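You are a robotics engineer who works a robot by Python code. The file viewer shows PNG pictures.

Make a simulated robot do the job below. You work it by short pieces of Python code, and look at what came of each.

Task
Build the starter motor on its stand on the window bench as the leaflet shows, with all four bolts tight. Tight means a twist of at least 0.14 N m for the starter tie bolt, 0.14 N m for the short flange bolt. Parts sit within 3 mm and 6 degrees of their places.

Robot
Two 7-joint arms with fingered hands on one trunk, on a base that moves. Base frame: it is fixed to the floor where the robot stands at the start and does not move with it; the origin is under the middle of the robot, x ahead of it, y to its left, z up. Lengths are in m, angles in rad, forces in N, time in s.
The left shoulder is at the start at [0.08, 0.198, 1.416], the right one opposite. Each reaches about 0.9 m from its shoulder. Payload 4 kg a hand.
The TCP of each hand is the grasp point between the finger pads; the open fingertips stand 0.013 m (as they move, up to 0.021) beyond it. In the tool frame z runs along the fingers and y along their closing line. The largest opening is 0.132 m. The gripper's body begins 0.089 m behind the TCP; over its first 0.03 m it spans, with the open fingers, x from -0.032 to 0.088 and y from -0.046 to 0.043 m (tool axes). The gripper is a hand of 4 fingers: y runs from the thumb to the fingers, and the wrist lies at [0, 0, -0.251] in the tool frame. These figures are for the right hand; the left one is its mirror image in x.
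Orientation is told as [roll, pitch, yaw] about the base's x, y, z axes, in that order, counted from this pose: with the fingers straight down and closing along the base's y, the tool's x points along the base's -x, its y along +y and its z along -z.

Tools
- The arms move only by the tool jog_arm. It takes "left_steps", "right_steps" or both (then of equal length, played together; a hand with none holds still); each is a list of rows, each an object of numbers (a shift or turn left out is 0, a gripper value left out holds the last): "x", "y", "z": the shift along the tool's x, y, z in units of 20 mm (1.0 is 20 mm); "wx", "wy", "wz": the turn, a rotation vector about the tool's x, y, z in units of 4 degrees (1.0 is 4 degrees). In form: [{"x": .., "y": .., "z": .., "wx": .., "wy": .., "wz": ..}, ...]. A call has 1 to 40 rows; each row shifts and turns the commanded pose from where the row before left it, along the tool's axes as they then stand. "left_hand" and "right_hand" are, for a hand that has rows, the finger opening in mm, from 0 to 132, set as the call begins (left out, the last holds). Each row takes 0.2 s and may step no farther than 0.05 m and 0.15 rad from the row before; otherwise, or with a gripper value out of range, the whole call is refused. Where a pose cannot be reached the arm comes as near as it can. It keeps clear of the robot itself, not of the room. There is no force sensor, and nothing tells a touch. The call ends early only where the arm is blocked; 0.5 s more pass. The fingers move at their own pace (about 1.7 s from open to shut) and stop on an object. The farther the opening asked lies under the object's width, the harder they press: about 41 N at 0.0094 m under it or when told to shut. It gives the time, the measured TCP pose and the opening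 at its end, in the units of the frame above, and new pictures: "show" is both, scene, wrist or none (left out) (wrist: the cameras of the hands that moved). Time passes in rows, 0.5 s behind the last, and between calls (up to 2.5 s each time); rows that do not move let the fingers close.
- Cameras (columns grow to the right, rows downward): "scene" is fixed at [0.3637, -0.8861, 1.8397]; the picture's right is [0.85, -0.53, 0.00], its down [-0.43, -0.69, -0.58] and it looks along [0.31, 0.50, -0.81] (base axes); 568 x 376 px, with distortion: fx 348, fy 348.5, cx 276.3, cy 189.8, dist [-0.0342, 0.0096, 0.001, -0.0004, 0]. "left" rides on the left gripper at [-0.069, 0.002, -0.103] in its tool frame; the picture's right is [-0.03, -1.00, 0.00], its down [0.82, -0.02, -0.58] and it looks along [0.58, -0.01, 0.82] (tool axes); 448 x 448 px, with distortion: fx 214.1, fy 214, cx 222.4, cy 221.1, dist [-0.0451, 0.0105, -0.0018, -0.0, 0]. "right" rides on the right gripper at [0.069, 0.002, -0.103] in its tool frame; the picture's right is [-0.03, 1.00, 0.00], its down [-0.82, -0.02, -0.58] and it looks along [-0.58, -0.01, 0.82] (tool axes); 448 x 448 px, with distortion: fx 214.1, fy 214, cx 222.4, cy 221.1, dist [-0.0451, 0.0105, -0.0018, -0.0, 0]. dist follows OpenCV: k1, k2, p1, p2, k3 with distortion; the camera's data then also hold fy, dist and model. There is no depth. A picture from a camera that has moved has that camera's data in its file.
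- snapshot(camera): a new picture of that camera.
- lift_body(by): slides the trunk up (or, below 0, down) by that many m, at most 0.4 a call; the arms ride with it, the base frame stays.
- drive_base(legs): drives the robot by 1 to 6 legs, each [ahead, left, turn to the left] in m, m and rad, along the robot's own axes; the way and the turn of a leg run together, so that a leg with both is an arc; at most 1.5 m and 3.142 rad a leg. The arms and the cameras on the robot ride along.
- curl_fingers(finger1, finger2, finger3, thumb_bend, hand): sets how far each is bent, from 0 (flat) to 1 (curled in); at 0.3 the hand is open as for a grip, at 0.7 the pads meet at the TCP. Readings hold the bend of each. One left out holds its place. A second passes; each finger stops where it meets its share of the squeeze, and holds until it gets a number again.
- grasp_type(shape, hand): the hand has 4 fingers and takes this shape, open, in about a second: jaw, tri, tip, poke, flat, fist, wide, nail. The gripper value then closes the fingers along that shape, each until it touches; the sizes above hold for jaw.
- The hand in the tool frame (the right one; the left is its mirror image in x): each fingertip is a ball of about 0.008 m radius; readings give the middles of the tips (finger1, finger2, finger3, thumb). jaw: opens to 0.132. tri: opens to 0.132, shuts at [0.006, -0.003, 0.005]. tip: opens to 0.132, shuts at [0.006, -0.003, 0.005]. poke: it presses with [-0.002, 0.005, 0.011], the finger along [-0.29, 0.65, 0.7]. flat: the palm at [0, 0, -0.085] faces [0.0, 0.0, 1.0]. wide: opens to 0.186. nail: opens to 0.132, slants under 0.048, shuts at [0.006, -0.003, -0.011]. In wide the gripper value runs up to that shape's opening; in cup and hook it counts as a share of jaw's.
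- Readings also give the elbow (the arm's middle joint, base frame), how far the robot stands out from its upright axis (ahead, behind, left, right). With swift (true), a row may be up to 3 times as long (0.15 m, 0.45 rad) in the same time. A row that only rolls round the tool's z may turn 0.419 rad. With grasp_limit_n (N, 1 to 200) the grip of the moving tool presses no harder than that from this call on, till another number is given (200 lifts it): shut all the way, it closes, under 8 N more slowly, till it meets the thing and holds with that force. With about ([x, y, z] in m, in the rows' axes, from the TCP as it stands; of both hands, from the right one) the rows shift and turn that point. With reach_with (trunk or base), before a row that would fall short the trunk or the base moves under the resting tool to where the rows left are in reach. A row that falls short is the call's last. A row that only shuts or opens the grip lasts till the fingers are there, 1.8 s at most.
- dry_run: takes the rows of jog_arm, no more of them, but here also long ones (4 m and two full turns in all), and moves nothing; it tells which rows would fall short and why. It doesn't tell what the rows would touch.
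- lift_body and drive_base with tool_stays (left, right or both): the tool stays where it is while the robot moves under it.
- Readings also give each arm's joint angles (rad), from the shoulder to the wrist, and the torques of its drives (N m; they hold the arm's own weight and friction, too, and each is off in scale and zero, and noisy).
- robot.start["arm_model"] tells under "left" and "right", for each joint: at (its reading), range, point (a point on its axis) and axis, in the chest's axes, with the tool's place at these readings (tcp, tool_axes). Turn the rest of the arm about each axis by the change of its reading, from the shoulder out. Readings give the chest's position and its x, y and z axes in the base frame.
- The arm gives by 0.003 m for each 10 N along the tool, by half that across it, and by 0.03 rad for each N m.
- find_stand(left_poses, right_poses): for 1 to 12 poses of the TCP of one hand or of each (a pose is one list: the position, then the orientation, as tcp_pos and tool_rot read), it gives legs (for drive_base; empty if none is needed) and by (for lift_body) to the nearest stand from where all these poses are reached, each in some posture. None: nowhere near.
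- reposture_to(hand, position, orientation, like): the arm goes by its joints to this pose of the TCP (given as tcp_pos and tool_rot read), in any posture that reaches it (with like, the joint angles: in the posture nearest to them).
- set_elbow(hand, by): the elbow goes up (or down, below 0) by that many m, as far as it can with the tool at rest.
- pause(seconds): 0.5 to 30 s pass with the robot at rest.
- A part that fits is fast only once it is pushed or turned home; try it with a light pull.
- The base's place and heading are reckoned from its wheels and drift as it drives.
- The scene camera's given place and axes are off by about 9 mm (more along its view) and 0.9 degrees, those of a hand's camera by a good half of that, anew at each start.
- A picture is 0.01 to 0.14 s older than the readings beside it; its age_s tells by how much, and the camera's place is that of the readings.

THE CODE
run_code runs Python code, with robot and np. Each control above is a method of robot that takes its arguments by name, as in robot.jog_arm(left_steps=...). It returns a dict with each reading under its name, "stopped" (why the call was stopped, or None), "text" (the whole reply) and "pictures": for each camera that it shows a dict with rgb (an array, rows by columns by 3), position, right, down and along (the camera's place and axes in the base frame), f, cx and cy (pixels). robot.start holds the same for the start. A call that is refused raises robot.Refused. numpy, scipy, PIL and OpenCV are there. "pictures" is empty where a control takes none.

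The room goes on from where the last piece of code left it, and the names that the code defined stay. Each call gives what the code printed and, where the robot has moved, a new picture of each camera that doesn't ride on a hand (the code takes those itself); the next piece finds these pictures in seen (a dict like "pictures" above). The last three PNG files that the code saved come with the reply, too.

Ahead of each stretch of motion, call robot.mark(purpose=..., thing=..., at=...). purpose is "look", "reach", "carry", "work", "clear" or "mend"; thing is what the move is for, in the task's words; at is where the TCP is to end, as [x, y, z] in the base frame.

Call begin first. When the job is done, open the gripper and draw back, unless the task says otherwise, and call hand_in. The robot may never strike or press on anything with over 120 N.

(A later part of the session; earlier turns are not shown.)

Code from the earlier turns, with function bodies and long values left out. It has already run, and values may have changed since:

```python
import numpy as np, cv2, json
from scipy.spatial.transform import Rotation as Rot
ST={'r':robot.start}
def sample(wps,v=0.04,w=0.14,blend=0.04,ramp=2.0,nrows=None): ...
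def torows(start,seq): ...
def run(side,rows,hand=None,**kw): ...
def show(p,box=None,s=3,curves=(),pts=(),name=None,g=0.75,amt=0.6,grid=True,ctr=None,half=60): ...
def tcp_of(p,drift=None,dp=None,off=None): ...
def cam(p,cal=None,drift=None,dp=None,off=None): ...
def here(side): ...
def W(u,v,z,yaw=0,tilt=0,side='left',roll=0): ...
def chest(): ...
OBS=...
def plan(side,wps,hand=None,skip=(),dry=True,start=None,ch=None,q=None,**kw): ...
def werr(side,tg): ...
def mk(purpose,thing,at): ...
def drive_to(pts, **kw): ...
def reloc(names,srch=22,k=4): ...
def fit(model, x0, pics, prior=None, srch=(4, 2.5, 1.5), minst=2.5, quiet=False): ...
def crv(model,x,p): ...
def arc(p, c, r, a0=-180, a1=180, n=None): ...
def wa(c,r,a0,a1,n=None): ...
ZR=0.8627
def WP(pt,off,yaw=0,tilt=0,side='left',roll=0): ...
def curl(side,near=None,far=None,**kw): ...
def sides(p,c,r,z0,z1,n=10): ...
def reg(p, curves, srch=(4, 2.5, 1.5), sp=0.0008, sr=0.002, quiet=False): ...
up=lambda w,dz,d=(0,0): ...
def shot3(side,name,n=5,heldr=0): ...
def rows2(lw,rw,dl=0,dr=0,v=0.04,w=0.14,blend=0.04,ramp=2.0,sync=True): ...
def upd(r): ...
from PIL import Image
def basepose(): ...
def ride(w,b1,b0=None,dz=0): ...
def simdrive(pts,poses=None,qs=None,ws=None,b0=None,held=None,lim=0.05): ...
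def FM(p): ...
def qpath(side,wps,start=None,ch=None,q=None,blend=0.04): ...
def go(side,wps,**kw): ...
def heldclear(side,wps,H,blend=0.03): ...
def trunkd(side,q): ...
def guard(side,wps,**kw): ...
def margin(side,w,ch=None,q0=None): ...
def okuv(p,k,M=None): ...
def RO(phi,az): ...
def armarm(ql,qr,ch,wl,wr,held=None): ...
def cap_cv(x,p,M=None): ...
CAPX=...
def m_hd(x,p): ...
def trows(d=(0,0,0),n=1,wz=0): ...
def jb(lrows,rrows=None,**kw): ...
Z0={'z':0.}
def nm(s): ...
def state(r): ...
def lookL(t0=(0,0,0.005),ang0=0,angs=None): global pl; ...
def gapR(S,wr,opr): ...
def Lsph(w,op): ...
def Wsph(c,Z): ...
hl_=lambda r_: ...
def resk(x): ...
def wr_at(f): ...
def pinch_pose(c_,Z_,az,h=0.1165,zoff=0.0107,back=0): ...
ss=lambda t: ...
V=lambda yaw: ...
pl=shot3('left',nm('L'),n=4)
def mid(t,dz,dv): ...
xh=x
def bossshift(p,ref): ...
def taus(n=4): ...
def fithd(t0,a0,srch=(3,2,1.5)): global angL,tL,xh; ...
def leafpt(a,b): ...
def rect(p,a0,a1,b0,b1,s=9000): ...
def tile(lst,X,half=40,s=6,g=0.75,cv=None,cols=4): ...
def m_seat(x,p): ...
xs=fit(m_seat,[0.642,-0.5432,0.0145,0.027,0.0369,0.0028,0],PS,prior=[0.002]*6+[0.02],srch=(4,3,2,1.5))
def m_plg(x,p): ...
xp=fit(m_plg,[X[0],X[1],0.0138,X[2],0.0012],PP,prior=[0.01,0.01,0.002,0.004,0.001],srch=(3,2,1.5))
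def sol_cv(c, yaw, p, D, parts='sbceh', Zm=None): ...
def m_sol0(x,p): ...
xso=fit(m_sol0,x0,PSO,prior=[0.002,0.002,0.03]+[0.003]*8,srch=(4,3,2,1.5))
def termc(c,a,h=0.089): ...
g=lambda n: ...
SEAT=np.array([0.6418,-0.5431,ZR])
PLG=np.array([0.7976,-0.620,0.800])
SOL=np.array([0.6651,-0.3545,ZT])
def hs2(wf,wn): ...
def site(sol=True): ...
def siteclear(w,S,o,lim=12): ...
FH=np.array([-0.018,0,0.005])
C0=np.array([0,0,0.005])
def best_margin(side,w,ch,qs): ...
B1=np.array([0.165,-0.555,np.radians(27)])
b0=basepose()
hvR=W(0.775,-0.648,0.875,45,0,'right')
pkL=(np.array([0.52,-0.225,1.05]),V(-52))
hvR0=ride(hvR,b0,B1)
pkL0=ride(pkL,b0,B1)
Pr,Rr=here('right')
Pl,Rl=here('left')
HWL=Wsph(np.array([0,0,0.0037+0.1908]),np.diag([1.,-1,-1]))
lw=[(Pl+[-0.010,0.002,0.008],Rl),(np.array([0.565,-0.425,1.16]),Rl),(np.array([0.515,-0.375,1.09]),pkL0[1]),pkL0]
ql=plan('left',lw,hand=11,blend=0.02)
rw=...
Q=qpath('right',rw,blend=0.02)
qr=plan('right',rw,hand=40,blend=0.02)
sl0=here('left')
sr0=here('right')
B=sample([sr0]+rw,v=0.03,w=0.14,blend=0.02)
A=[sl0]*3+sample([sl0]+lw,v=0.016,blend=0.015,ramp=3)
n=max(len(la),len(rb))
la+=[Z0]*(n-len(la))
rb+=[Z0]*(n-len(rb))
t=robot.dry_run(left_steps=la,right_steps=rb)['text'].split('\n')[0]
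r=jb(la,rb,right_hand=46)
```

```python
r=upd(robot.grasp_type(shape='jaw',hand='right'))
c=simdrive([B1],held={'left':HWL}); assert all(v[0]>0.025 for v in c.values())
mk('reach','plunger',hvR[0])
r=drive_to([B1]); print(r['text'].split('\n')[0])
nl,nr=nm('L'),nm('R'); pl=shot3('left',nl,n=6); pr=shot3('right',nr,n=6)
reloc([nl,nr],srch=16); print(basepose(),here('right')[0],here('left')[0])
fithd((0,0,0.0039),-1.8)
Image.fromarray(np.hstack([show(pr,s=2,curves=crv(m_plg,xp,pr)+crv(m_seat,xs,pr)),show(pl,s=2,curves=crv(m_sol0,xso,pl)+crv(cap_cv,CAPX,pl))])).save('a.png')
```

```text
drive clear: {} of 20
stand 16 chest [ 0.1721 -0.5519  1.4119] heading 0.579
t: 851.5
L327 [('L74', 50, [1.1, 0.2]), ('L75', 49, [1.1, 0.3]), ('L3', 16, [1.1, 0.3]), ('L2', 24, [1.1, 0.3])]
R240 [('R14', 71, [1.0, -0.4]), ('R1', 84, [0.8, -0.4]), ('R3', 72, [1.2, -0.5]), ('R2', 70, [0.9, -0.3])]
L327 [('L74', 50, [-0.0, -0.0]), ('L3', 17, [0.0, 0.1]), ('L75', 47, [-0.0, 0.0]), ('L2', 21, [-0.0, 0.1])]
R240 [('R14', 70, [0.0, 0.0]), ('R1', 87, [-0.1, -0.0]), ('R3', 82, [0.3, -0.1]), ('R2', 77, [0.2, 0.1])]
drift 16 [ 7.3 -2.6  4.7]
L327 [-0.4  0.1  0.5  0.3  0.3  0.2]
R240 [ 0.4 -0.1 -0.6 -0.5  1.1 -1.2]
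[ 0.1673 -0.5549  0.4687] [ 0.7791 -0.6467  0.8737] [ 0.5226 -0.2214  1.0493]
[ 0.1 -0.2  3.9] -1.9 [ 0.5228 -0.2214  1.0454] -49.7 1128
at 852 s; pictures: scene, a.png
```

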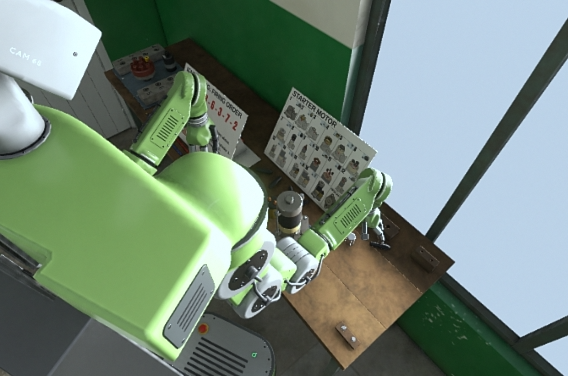

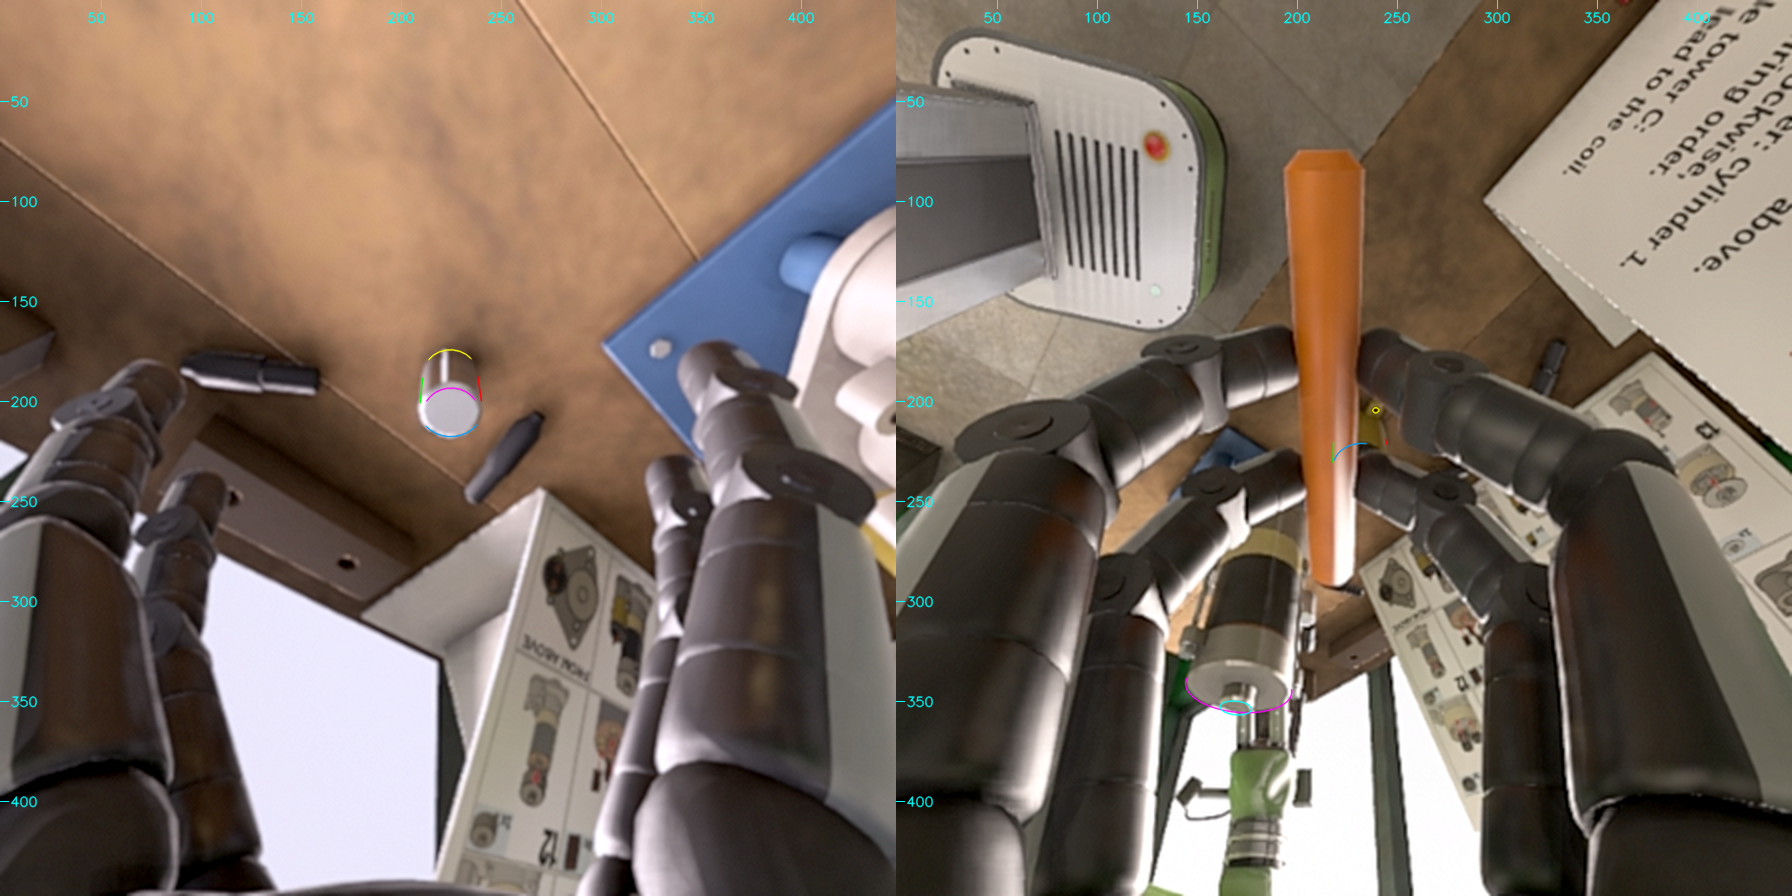

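```python
def m_plg2(x,p): return m_plg(np.r_[x[:2],xp[2:]],p)
x=fit(m_plg2,xp[:2],[pr],prior=[0.003,0.003],srch=(3,2,1.5)); PLG[:2]=(x+xp[:2])/2
gP=WP(PLG+[0,0,-0.0095],FH,50,0,'right')
rw=[up(gP,0.03),gP]; plan('right',rw,hand=46,blend=0.02,skip=('plunger',))
mk('reach','plunger',gP[0])
r=go('right',rw,hand=46,v=0.016,blend=0.02,grasp_limit_n=16,post=1); print(r['right_fingertips'])
pr=shot3('right',nm('R'),n=6)
x=fit(m_plg2,PLG[:2],[pr],prior=[0.003,0.003],srch=(4,3,2,1.5)); P,R=tcp_of(pr); print('in tool',(R.T@(np.r_[x,0.8]-P)*1000).round(1))
show(pr,box=(130,130,310,310),s=5,curves=crv(m_plg2,x,pr),name='a.png');
```

```text
fit [ 797.8 -620.1] +- [0.21 0.21] rms px 0.33 n 39
right 5 rows; every row is in reach | close: {('hand', 'bench'): (0.023, 8)} of 9 | ik 0.0002 [ 0.34  0.29  0.19  0.97  0.54 -1.75 -1.78]
right 8 rows; at [ 0.7859 -0.6352  0.7955] err mm [-0.2 -1.5  0. ] deg [ 0.23 -0.22 -0.15] grip 0.0454 q [0.337, 0.281, 0.209, 0.967, 0.543, -1.747, -1.772] t 853.8
[[0.0183, 0.0295, 0.0055], [-0.0174, 0.0299, 0.005], [-0.0176, -0.0304, 0.0052], [0.018, -0.0302, 0.0052]]
fit [ 798.5 -620. ] +- [0.12 0.13] rms px 0.25 n 42
in tool [-19.8   0.2  -4.4]
a.png R241 box (130, 130, 310, 310) s 5
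at 854 s; pictures: scene, a.png
```

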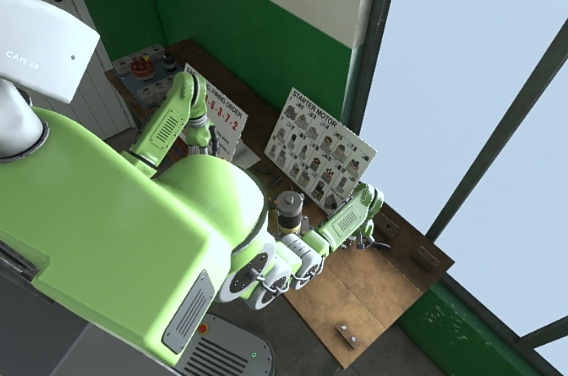

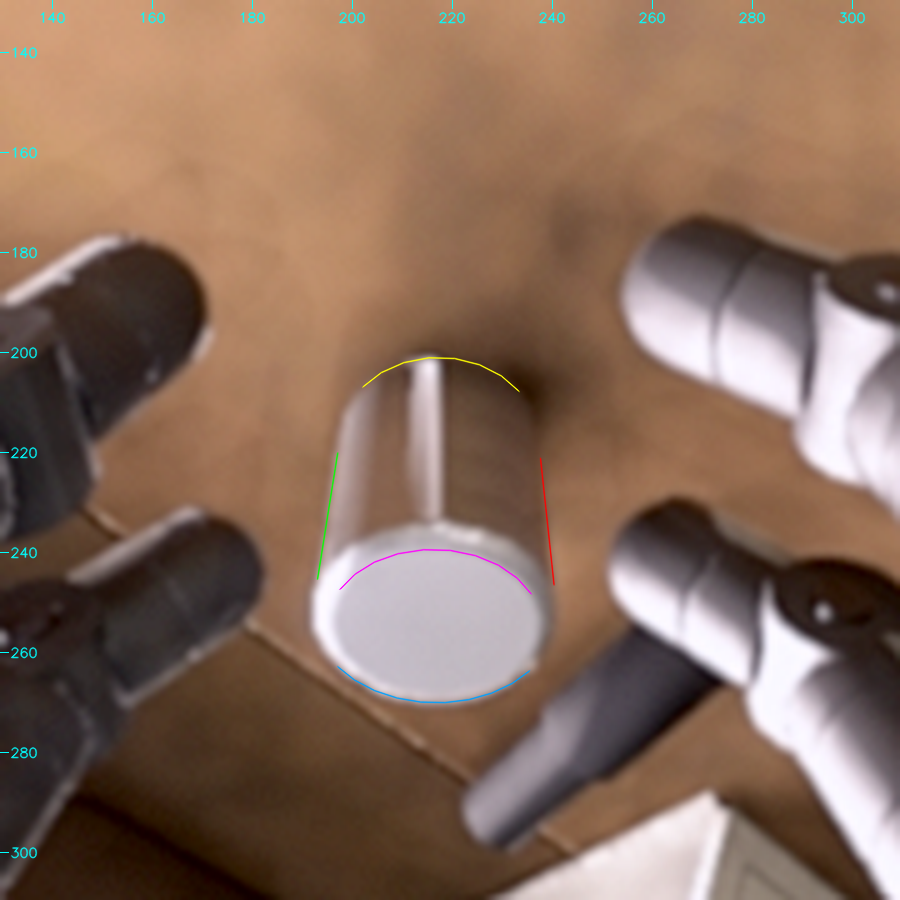

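```python
r=run('right',trows((-1.6,0.2,0),1))
r=curl('right',far=0.72)
pr=shot3('right',nm('R'),n=6)
x=fit(m_plg2,x,[pr],prior=[0.003,0.003],srch=(3,2,1.5)); P,R=tcp_of(pr); print('in tool',(R.T@(np.r_[x,0.8]-P)*1000).round(1))
show(pr,box=(130,130,310,310),s=5,curves=crv(m_plg2,x,pr),name='a.png');
```

```text
right tips [[0.0186, 0.03, 0.005], [-0.0188, 0.0202, 0.0055], [-0.0182, -0.0202, 0.0073], [0.0176, -0.0303, 0.0052]] bend [0.56, 0.62, 0.62, 0.56] shape fingers grip 0.0461 t 855.5
fit [ 798.5 -619.4] +- [0.16 0.16] rms px 0.3 n 32
in tool [-19.3   0.3  -3.5]
a.png R242 box (130, 130, 310, 310) s 5
at 856 s; pictures: scene, a.png
```

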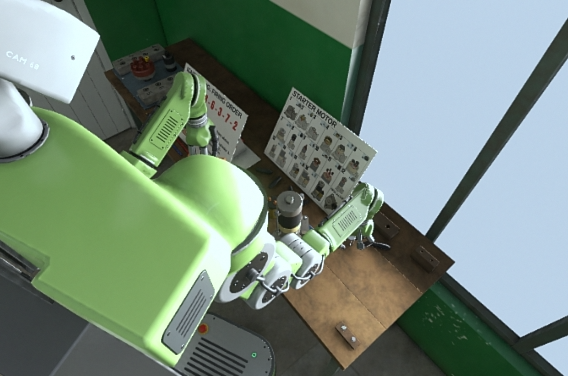

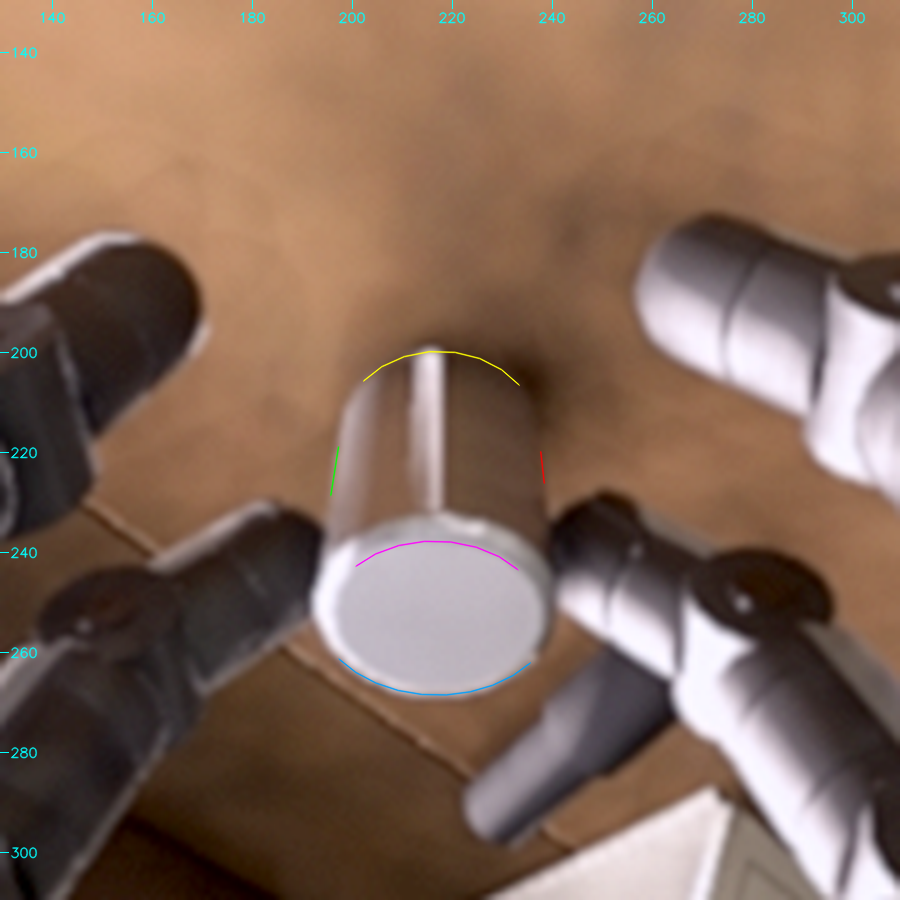

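```python
def plg_cv(c,Z,p,r=0.0143,h=0.0407,ch=0.0019,parts='sbtf'):
    # c: centre of the top face
    o=Z.T@(cam(p)[0]-c); q={'_o':o,'side':p['side']}; C=[]
    if 's' in parts: C+=sides(q,[0,0,0],r,-h+0.006,-0.016,6)
    if 'b' in parts: C+=[arc(q,[0,0,-h+0.0015],r,-50,50,10)]
    if 't' in parts: C+=[arc(q,[0,0,-ch*0.6],r-0.0005,120,240,12)]
    if 'f' in parts: C+=[arc(q,[0,0,0],r-ch,-60,60,12)]
    return [k@Z.T+c for k in C]
def plg_from(g,P,R): return P+R@g[:3],R@Rot.from_rotvec([g[3],g[4],0]).as_matrix()@np.diag([1.,-1,-1])
def m_plgh(g,p,parts='sbtf'): return [okuv(p,k,FM(p)) for k in plg_cv(*plg_from(g,*tcp_of(p)),p,parts=parts)]
P,R=tcp_of(pr); a=R.T@np.array([0,0,-1.]); g0=np.r_[R.T@(np.r_[x,0.8007]-P),-a[1],a[0]]
g1=fit(m_plgh,g0,[pr],prior=[0.002,0.002,0.001,0.02,0.02],srch=(2,1.5)); print(g0*1000); pr0=pr
mk('carry','plunger',SEAT+[0,-0.018,0.025])
r=run('right',trows((0,0,-6),1)+trows((0,0,-24),2)); print(r['right_fingertips'])
pr=shot3('right',nm('R'),n=6); g2=fit(m_plgh,g1,[pr],prior=[0.002,0.002,0.001,0.05,0.05],srch=(4,3,2,1.5))
Image.fromarray(np.hstack([show(p,box=(150,150,290,290),s=6,curves=crv(m_plgh,g_,p)) for p,g_ in ((pr0,g1),(pr,g2))])).save('a.png')
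```

```text
fit [-18.4   0.3  -5.1   0.8   1.1] +- [ 0.5   0.27  0.5  11.33  8.76] rms px 0.3 n 40
[-19.3161   0.2858  -4.2467   0.8056   5.3557]
[[0.0186, 0.03, 0.005], [-0.0188, 0.0202, 0.0055], [-0.0182, -0.0202, 0.0073], [0.0176, -0.0303, 0.0052]]
fit [-18.    0.4  -5.3   1.6   5.6] +- [ 0.52  0.32  0.46 12.43 10.98] rms px 0.26 n 38
at 857 s; pictures: scene, a.png
```

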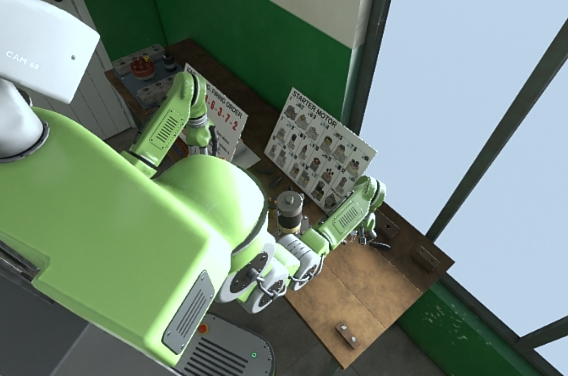

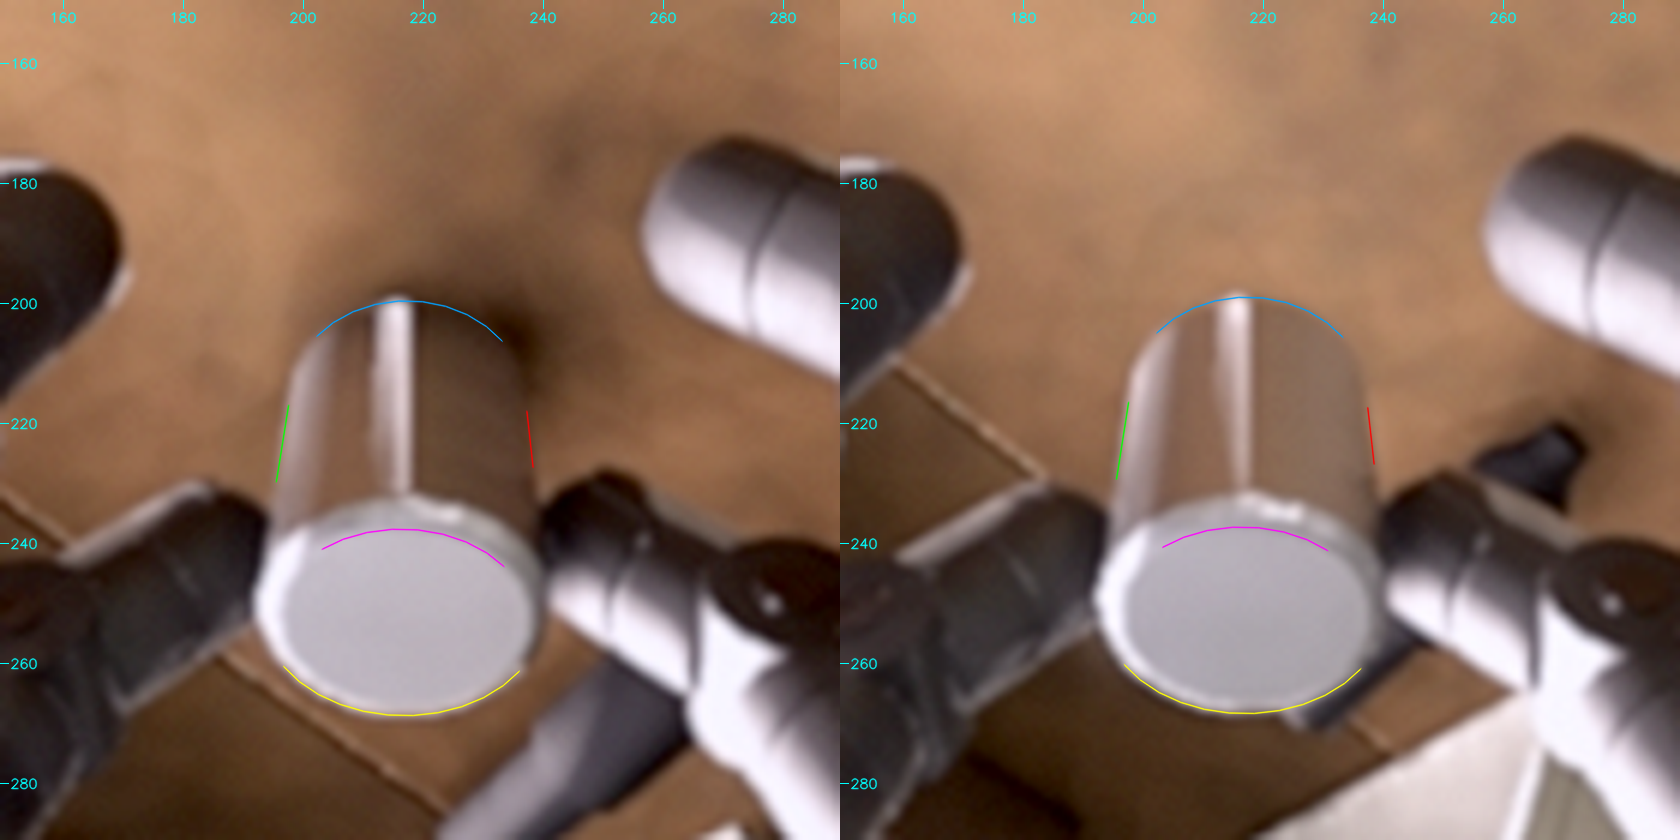

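```python
GP=np.array([-0.0183,0.00035,-0.0047])
hv=WP(SEAT+[0,0,0.040+0.006],GP,90,0,'right')
rw=[W(0.765,-0.63,0.885,56,0,'right'),W(0.70,-0.60,0.922,75,0,'right'),up(hv,0.012,(0.004,-0.006)),hv]
plan('right',rw,hand=46,blend=0.02,skip=('plunger',)); print(guard('right',rw))
heldclear('right',rw,np.array([[-0.018,0,z,0.0143] for z in (0.008,0.022)]),blend=0.02)
r=go('right',rw,v=0.025,blend=0.02,ramp=3,post=1); print(r['right_fingertips'])
def seat_cv(p,M=None,parts='boh'):
    c=SEAT; a=np.array([np.cos(xs[6]),np.sin(xs[6]),0]); cs=[]
    if 'b' in parts: cs+=[arc(p,c,xs[2],-50,50,12)]
    if 'o' in parts: cs+=[wa(c,xs[3],207,333)]
    if 'h' in parts: cs+=[wa(c+a*xs[4],xs[5],0,360,14),wa(c-a*xs[4],xs[5],0,360,14)]
    return [okuv(p,k,FM(p) if M is None else M) for k in cs]
def lookplg(g,parts='sbtf',sp='boh'):
    global pr
    pr=shot3('right',nm('R'),n=6); reg(pr,seat_cv(pr,parts=sp),srch=(5,3,2,1.5),sp=np.array([0.003,0.003,0.0007]),sr=0.001)
    m=lambda g,p:m_plgh(g,p,parts); g=fit(m,g,[pr],prior=[0.001,0.001,0.0007,0.02,0.02],srch=(2,1.5)); c,Z=plg_from(g,*tcp_of(pr))
    print('bottom-seat',((c-Z[:,2]*0.040-SEAT)*1000).round(1),'lean',np.degrees(Z[:2,2]).round(1))
    show(pr,box=(130,130,310,310),s=6,curves=crv(m,g,pr)+crv(lambda x,p:seat_cv(p,parts=sp),0,pr),name='a.png'); return g
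g3=lookplg(g2)
```

```text
right 8 rows; every row is in reach | close: {('hand', 'motor'): (0.021, 21), ('hand', 'boss'): (0.028, 21)} of 22 | ik 0.0002 [ 0.07 -0.29  0.59  1.57  0.89 -2.37 -1.85]
0.119
held clear {'plunger': (-0.004, 0), 'bench': (0.036, 0), 'boss': (0.005, 43), 'motor': (0.014, 43)}
right 12 rows; at [ 0.6415 -0.5618  0.903 ] err mm [-0.7 -0.4 -1. ] deg [-0.35 -0.02  0.14] grip 0.0461 q [0.056, -0.307, 0.618, 1.55, 0.88, -2.367, -1.845] t 859.9
[[0.0182, 0.0306, 0.0053], [-0.0188, 0.0202, 0.0055], [-0.0182, -0.0202, 0.0073], [0.0176, -0.0303, 0.0052]]
reg R244 [-0.6  0.3  0.1  0.   0.   0. ] rms px 0.27 57
fit [-17.8   0.8  -4.6   7.6  11. ] +- [0.39 0.22 0.49 8.39 7.02] rms px 0.3 n 41
bottom-seat [-1.4 -1.3  4.9] lean [-0.5  1. ]
a.png R244 box (130, 130, 310, 310) s 6
at 860 s; pictures: scene, a.png
```

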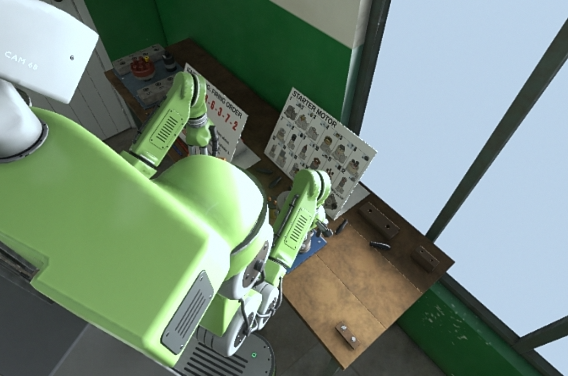

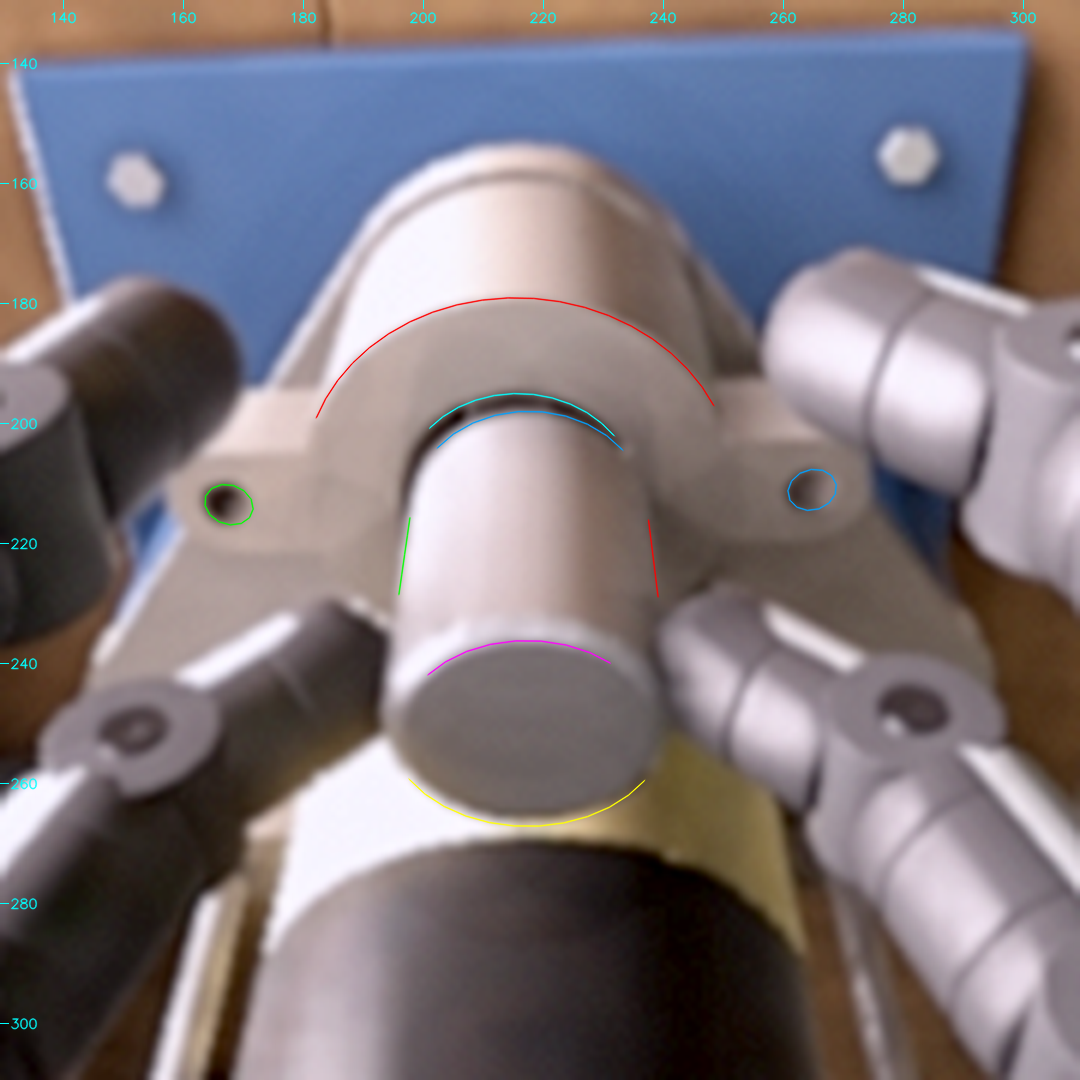

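```python
def rmove(dw,n=1,wz=0,rv=None,**kw):
    P,R=here('right'); rows=trows(R.T@np.array(dw,float),n,wz)
    if rv is not None:
        w=R.T@np.array(rv,float)/4/n
        for k in rows: k['wx']=w[0]; k['wy']=w[1]; k['wz']+=w[2]
    return run('right',rows,**kw)
r=rmove((0.9,1.1,-3.3),1); g3=lookplg(g3)
```

```text
reg R245 [ 0.3  1.1  0.3  0.  -0.   0.1] rms px 0.3 56
fit [-17.9   0.9  -4.2   4.3  26.9] +- [0.38 0.22 0.43 8.58 7.9 ] rms px 0.32 n 41
bottom-seat [-1.  -0.6  0.9] lean [-0.2  1.8]
a.png R245 box (130, 130, 310, 310) s 6
at 861 s; pictures: scene, a.png
```

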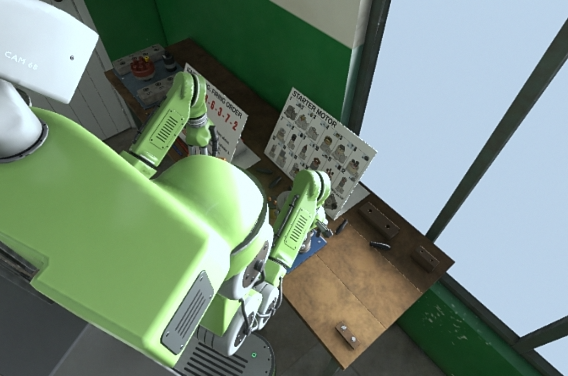

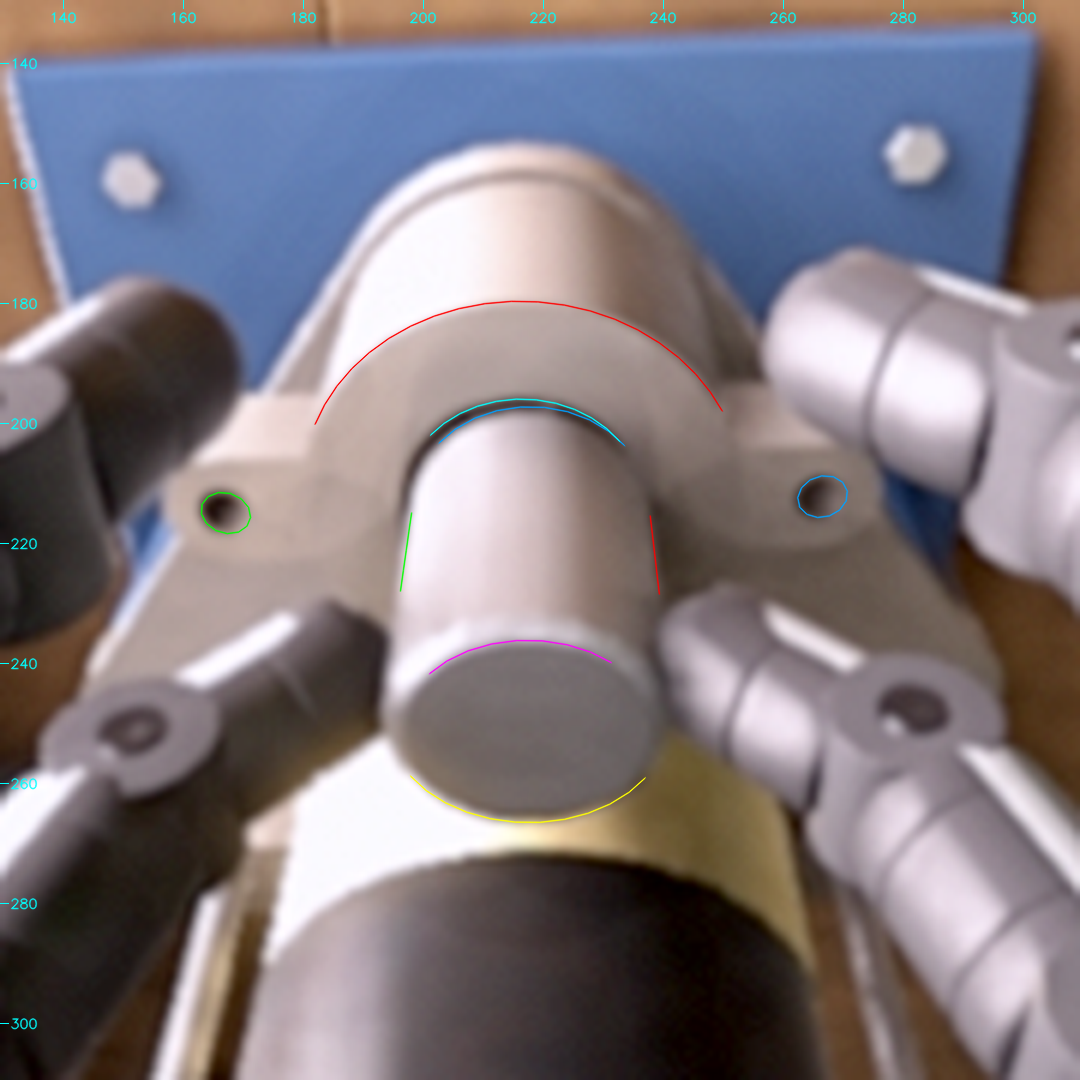

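```python
r=rmove((0.4,0,-10),3); print(r['right_joint torques'],r['right_fingertips']); g3=lookplg(np.r_[GP,0.002,0.005],parts='stf',sp='oh')
```

```text
[-0.12, 7.39, 9.9, 6.92, -0.01, 0.07, 0.04] [[0.0182, 0.0306, 0.0053], [-0.0188, 0.0202, 0.0055], [-0.0182, -0.0202, 0.0073], [0.0176, -0.0303, 0.0052]]
reg R246 [ 0.4  1.   0.1  0.  -0.   0.1] rms px 0.25 45
fit [-17.9   0.8  -4.2   4.3  35.5] +- [ 0.44  0.21  0.48  9.09 10.4 ] rms px 0.18 n 31
bottom-seat [ 0.3 -1.7 -7.2] lean [-0.2  2.3]
a.png R246 box (130, 130, 310, 310) s 6
at 862 s; pictures: scene, a.png
```

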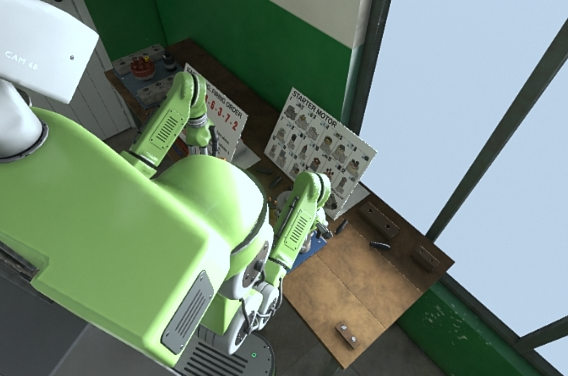

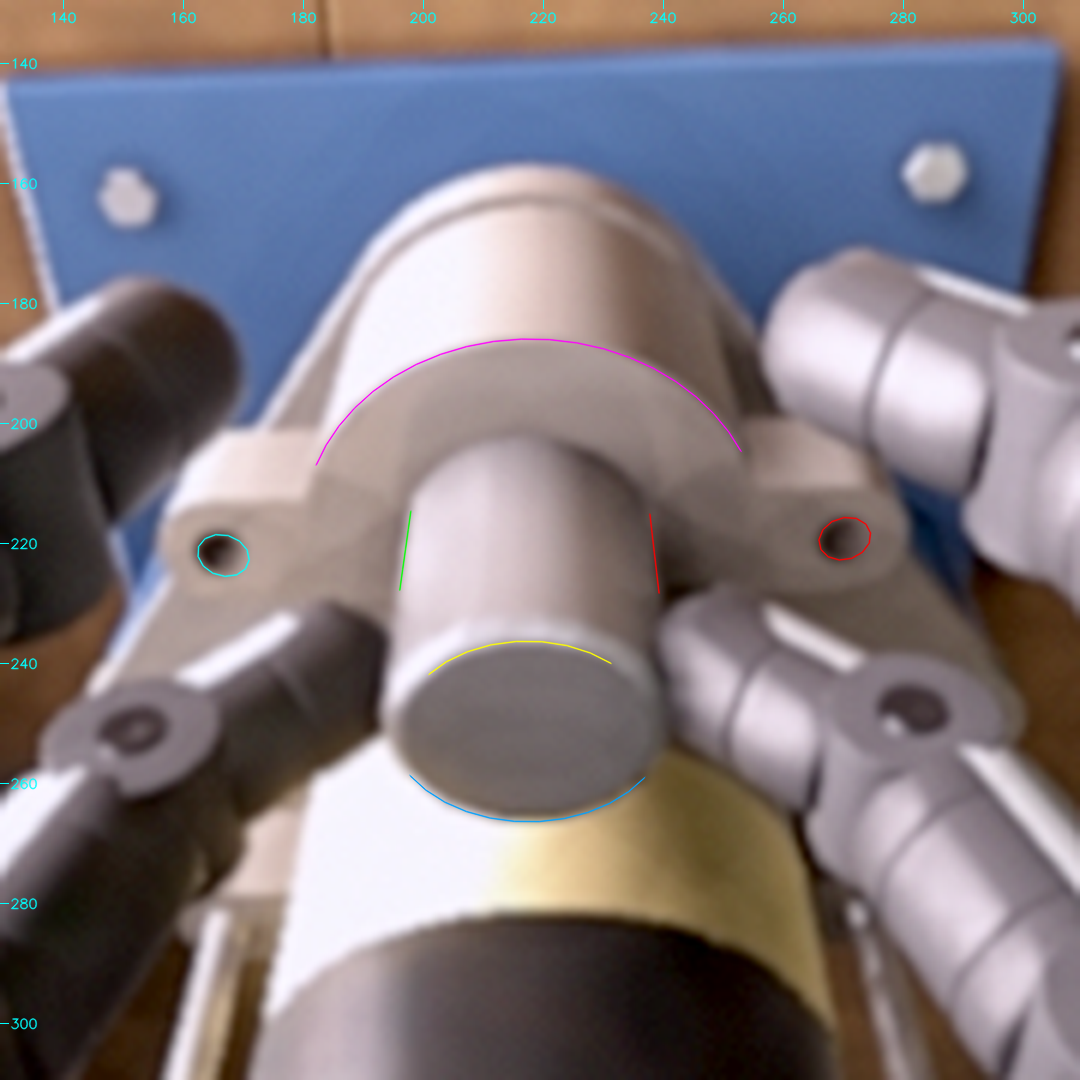

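```python
r=rmove((-0.1,0.3,-9),3); print(r['right_joint torques'],r['right_fingertips']); g3=lookplg(np.r_[GP,0.002,0.005],parts='tf',sp='oh'); pA=pr; gA=g3
assert abs(g3[2]-GP[2])<0.002
mk('clear','plunger',here('right')[0]+[0,-0.03,0.05])
r=upd(robot.jog_arm(right_steps=[Z0],right_hand=46)); print(r['right_fingertips'],r['right_shape'])
pr=shot3('right',nm('R'),n=6); reg(pr,seat_cv(pr,parts='oh'),srch=(5,3,2,1.5),sp=np.array([0.003,0.003,0.0007]),sr=0.001)
Image.fromarray(np.hstack([show(p,box=(150,160,290,300),s=6) for p in (pA,pr)])).save('a.png')
```

```text
[-0.39, 7.3, 8.94, 6.38, 0.08, 0.22, 0.01] [[0.0182, 0.0306, 0.0053], [-0.0188, 0.0202, 0.0055], [-0.0182, -0.0202, 0.0073], [0.0176, -0.0303, 0.0052]]
reg R247 [-0.8  0.8 -0.2 -0.  -0.   0.1] rms px 0.22 44
fit [-17.7   0.9  -4.2  -1.8  11.1] +- [ 0.51  0.24  0.56 15.16 11.46] rms px 0.21 n 21
bottom-seat [  0.4  -1.  -15.6] lean [0.1 0.9]
a.png R247 box (130, 130, 310, 310) s 6
[[0.0175, 0.0314, 0.0052], [-0.0178, 0.0221, 0.0058], [-0.0177, -0.0216, 0.0065], [0.0187, -0.0333, 0.0052]] jaw
reg R248 [-0.4  0.4 -0.  -0.  -0.   0. ] rms px 0.22 43
at 863 s; pictures: scene, a.png
```

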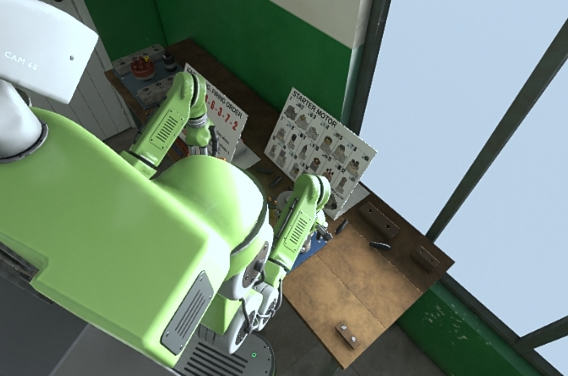

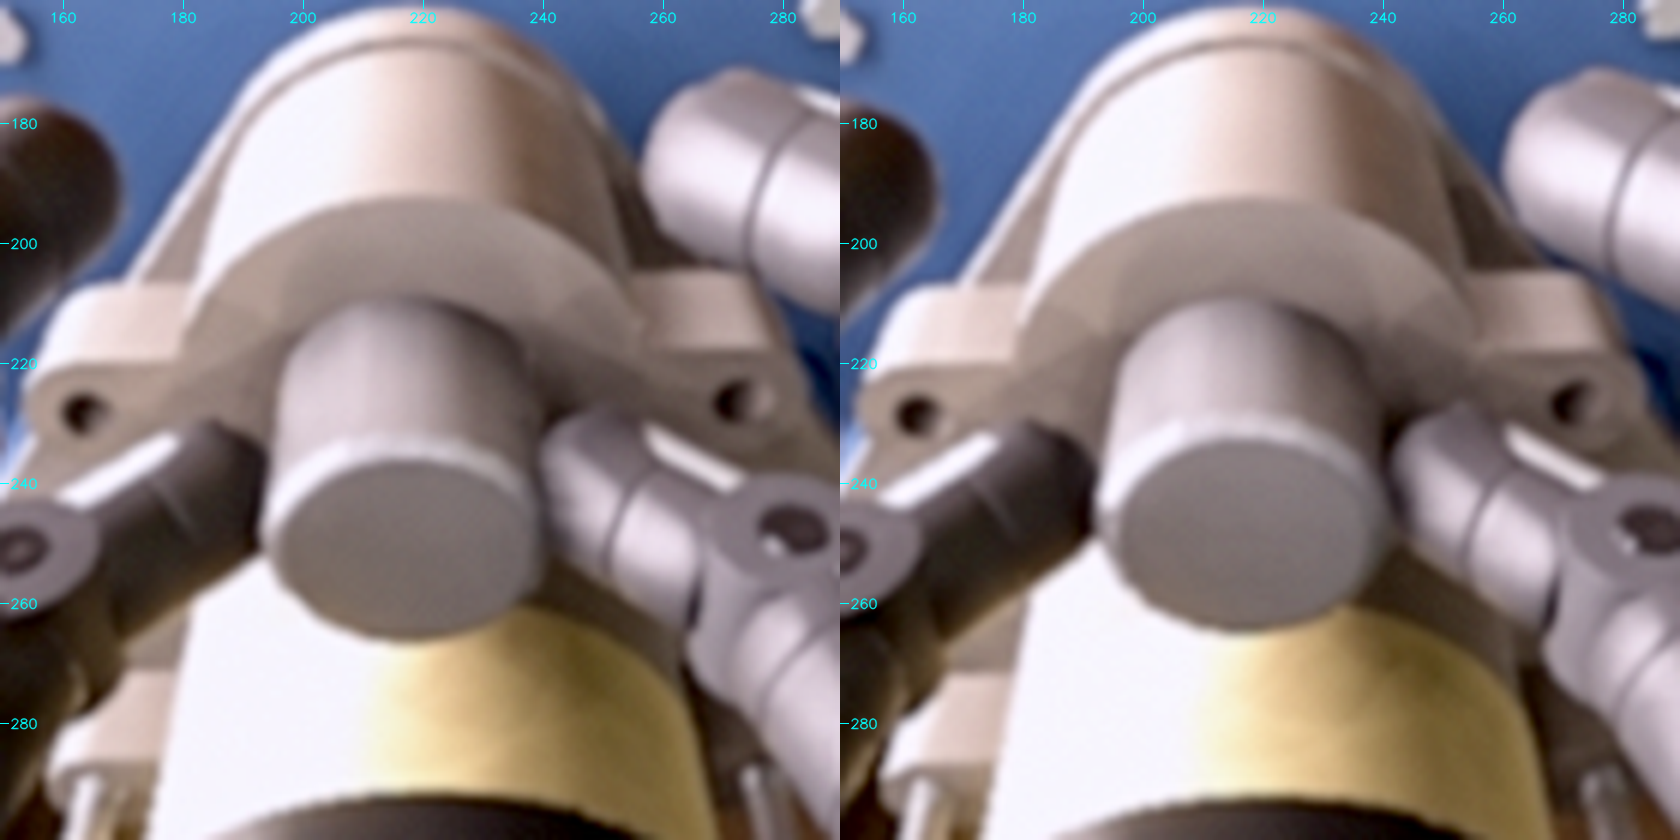

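```python
def m_top(x,p):
    c=x[:3]; Z=Rot.from_rotvec([x[3],x[4],0]).as_matrix(); o=Z.T@(cam(p)[0]-c); q={'_o':o,'side':p['side']}; r=0.0141; ch=0.0017
    C=[arc(q,[0,0,0],r-ch,-70,70,14),arc(q,[0,0,-0.0006],r-0.0009,115,245,12)]+sides(q,[0,0,0],r,-0.019,-0.003,7)
    return [okuv(p,k@Z.T+c) for k in C]
out=[]
for p in (pA,pr):
    c,Z=plg_from(np.r_[GP,0,0],*tcp_of(pA)); x=fit(m_top,np.r_[c,0,0],[p],prior=[0.003,0.003,0.004,0.1,0.1],srch=(4,3,2,1.5)); print(((x[:3]-SEAT)*1000).round(1),np.degrees(x[3:]).round(1)); out.append(show(p,box=(170,190,270,290),s=9,curves=crv(m_top,x,p)))
Image.fromarray(np.hstack(out)).save('a.png'); print(tcp_of(pA)[0],tcp_of(pr)[0])
```

```text
fit [ 642.2 -545.   888.8  -37.6    0.9] +- [ 0.15  0.62  0.7  13.76 11.82] rms px 0.24 n 38
[ 0.4 -1.9 26.1] [-2.2  0.1]
fit [ 642.2 -545.5  886.8   21.5   -9.3] +- [ 0.17  0.72  0.83 16.56 14.29] rms px 0.31 n 40
[ 0.4 -2.4 24.1] [ 1.2 -0.5]
[ 0.6431 -0.5612  0.8829] [ 0.6426 -0.561   0.8822]
at 863 s; pictures: a.png
```

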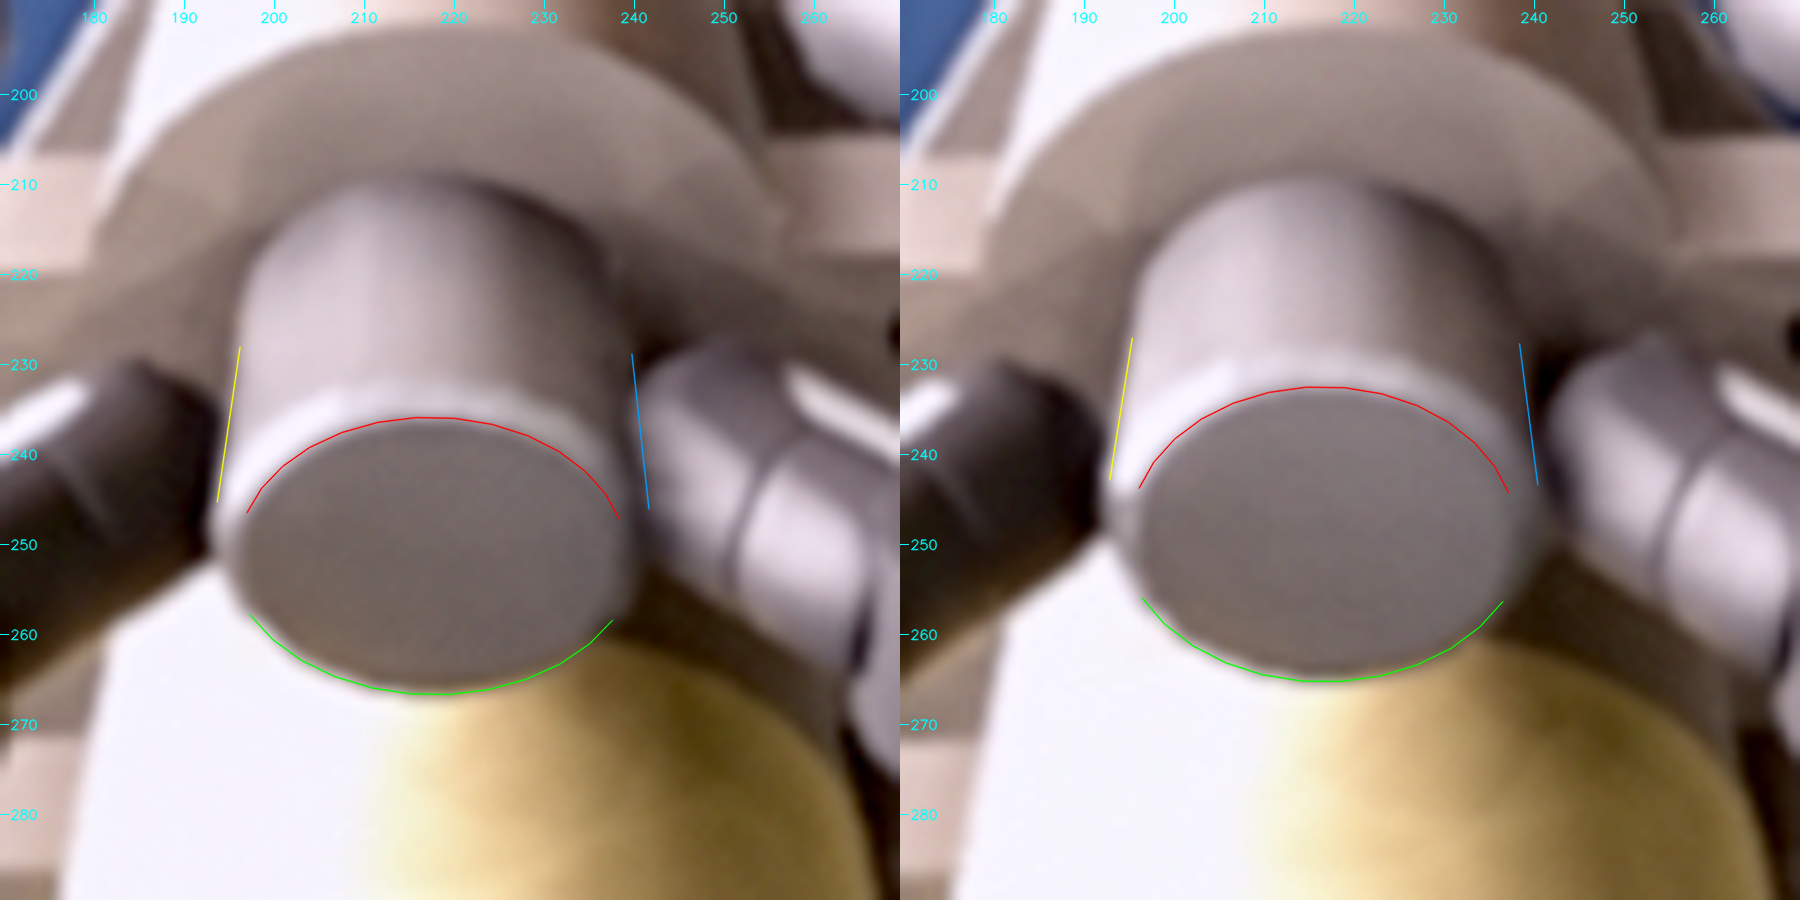

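```python
OBS['plunger']=('cyl',SEAT[0],SEAT[1],0.0145,0.887); OBS['boss']=('cyl',SEAT[0],SEAT[1],0.028,ZR)
OBS['se1']=('cyl',SEAT[0]-0.037,SEAT[1],0.008,ZR); OBS['se2']=('cyl',SEAT[0]+0.037,SEAT[1],0.008,ZR)
gS=WP(SOL+[0,0,0.048],C0,15,0,'right'); hvS=up(gS,0.062)
P,R=here('right')
rwA=[(P+[0,-0.004,0.035],R),W(0.60,-0.585,0.945,78,0,'right'),W(0.545,-0.535,0.95,50,0,'right'),W(0.535,-0.44,0.945,22,0,'right'),W(0.585,-0.36,0.915,12,0,'right'),up(hvS,0.004,(-0.012,0)),hvS]
rwB=[(P+[0,-0.004,0.04],R),W(0.642,-0.562,1.02,80,0,'right'),W(0.65,-0.47,1.04,50,0,'right'),W(0.662,-0.36,1.01,22,0,'right'),hvS]
ql=np.array(ST['r']['left_joint angles'])
for rw in (rwA,rwB):
    plan('right',rw,hand=76,blend=0.03); Q=qpath('right',rw,blend=0.03); print('guard',guard('right',rw),'armarm',min(armarm(ql,q,chest(),0.011,0.076) for q in Q))
```

```text
right 16 rows; every row is in reach | close: {('hand', 'motor'): (0.002, 30), ('hand', 'boss'): (0.022, 0), ('hand', 'plunger'): (0.023, 0), ('hand', 'se1'): (0.016, 0), ('hand', 'se2'): (0.016, 0), ('hand', 'ear1b'): (-0.011, 27), ('hand', 'bolt1'): (-0.004, 26), ('hand', 'comm'): (0.03, 30), ('hand', 'solenoid'): (0.022, 42)} of 44 | ik 0.0002 [-0.32  0.16  0.61  0.84  0.64 -1.96 -0.4 ]
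guard 0.085 armarm 0.059
right 16 rows; every row is in reach | close: {('hand', 'motor'): (0.009, 39), ('hand', 'boss'): (0.022, 0), ('hand', 'plunger'): (0.023, 0), ('hand', 'se1'): (0.016, 0), ('hand', 'se2'): (0.016, 0), ('hand', 'comm'): (0.015, 27), ('hand', 'ear1b'): (0.022, 16), ('hand', 'bolt1'): (0.03, 16), ('hand', 'ear2'): (0.02, 27), ('hand', 'bolt2'): (0.028, 27), ('hand', 'solenoid'): (0.023, 46)} of 47 | ik 0.0003 [-0.32  0.13  0.72  0.73  0.62 -1.92 -0.42]
guard 0.093 armarm 0.083
at 863 s; pictures: scene
```

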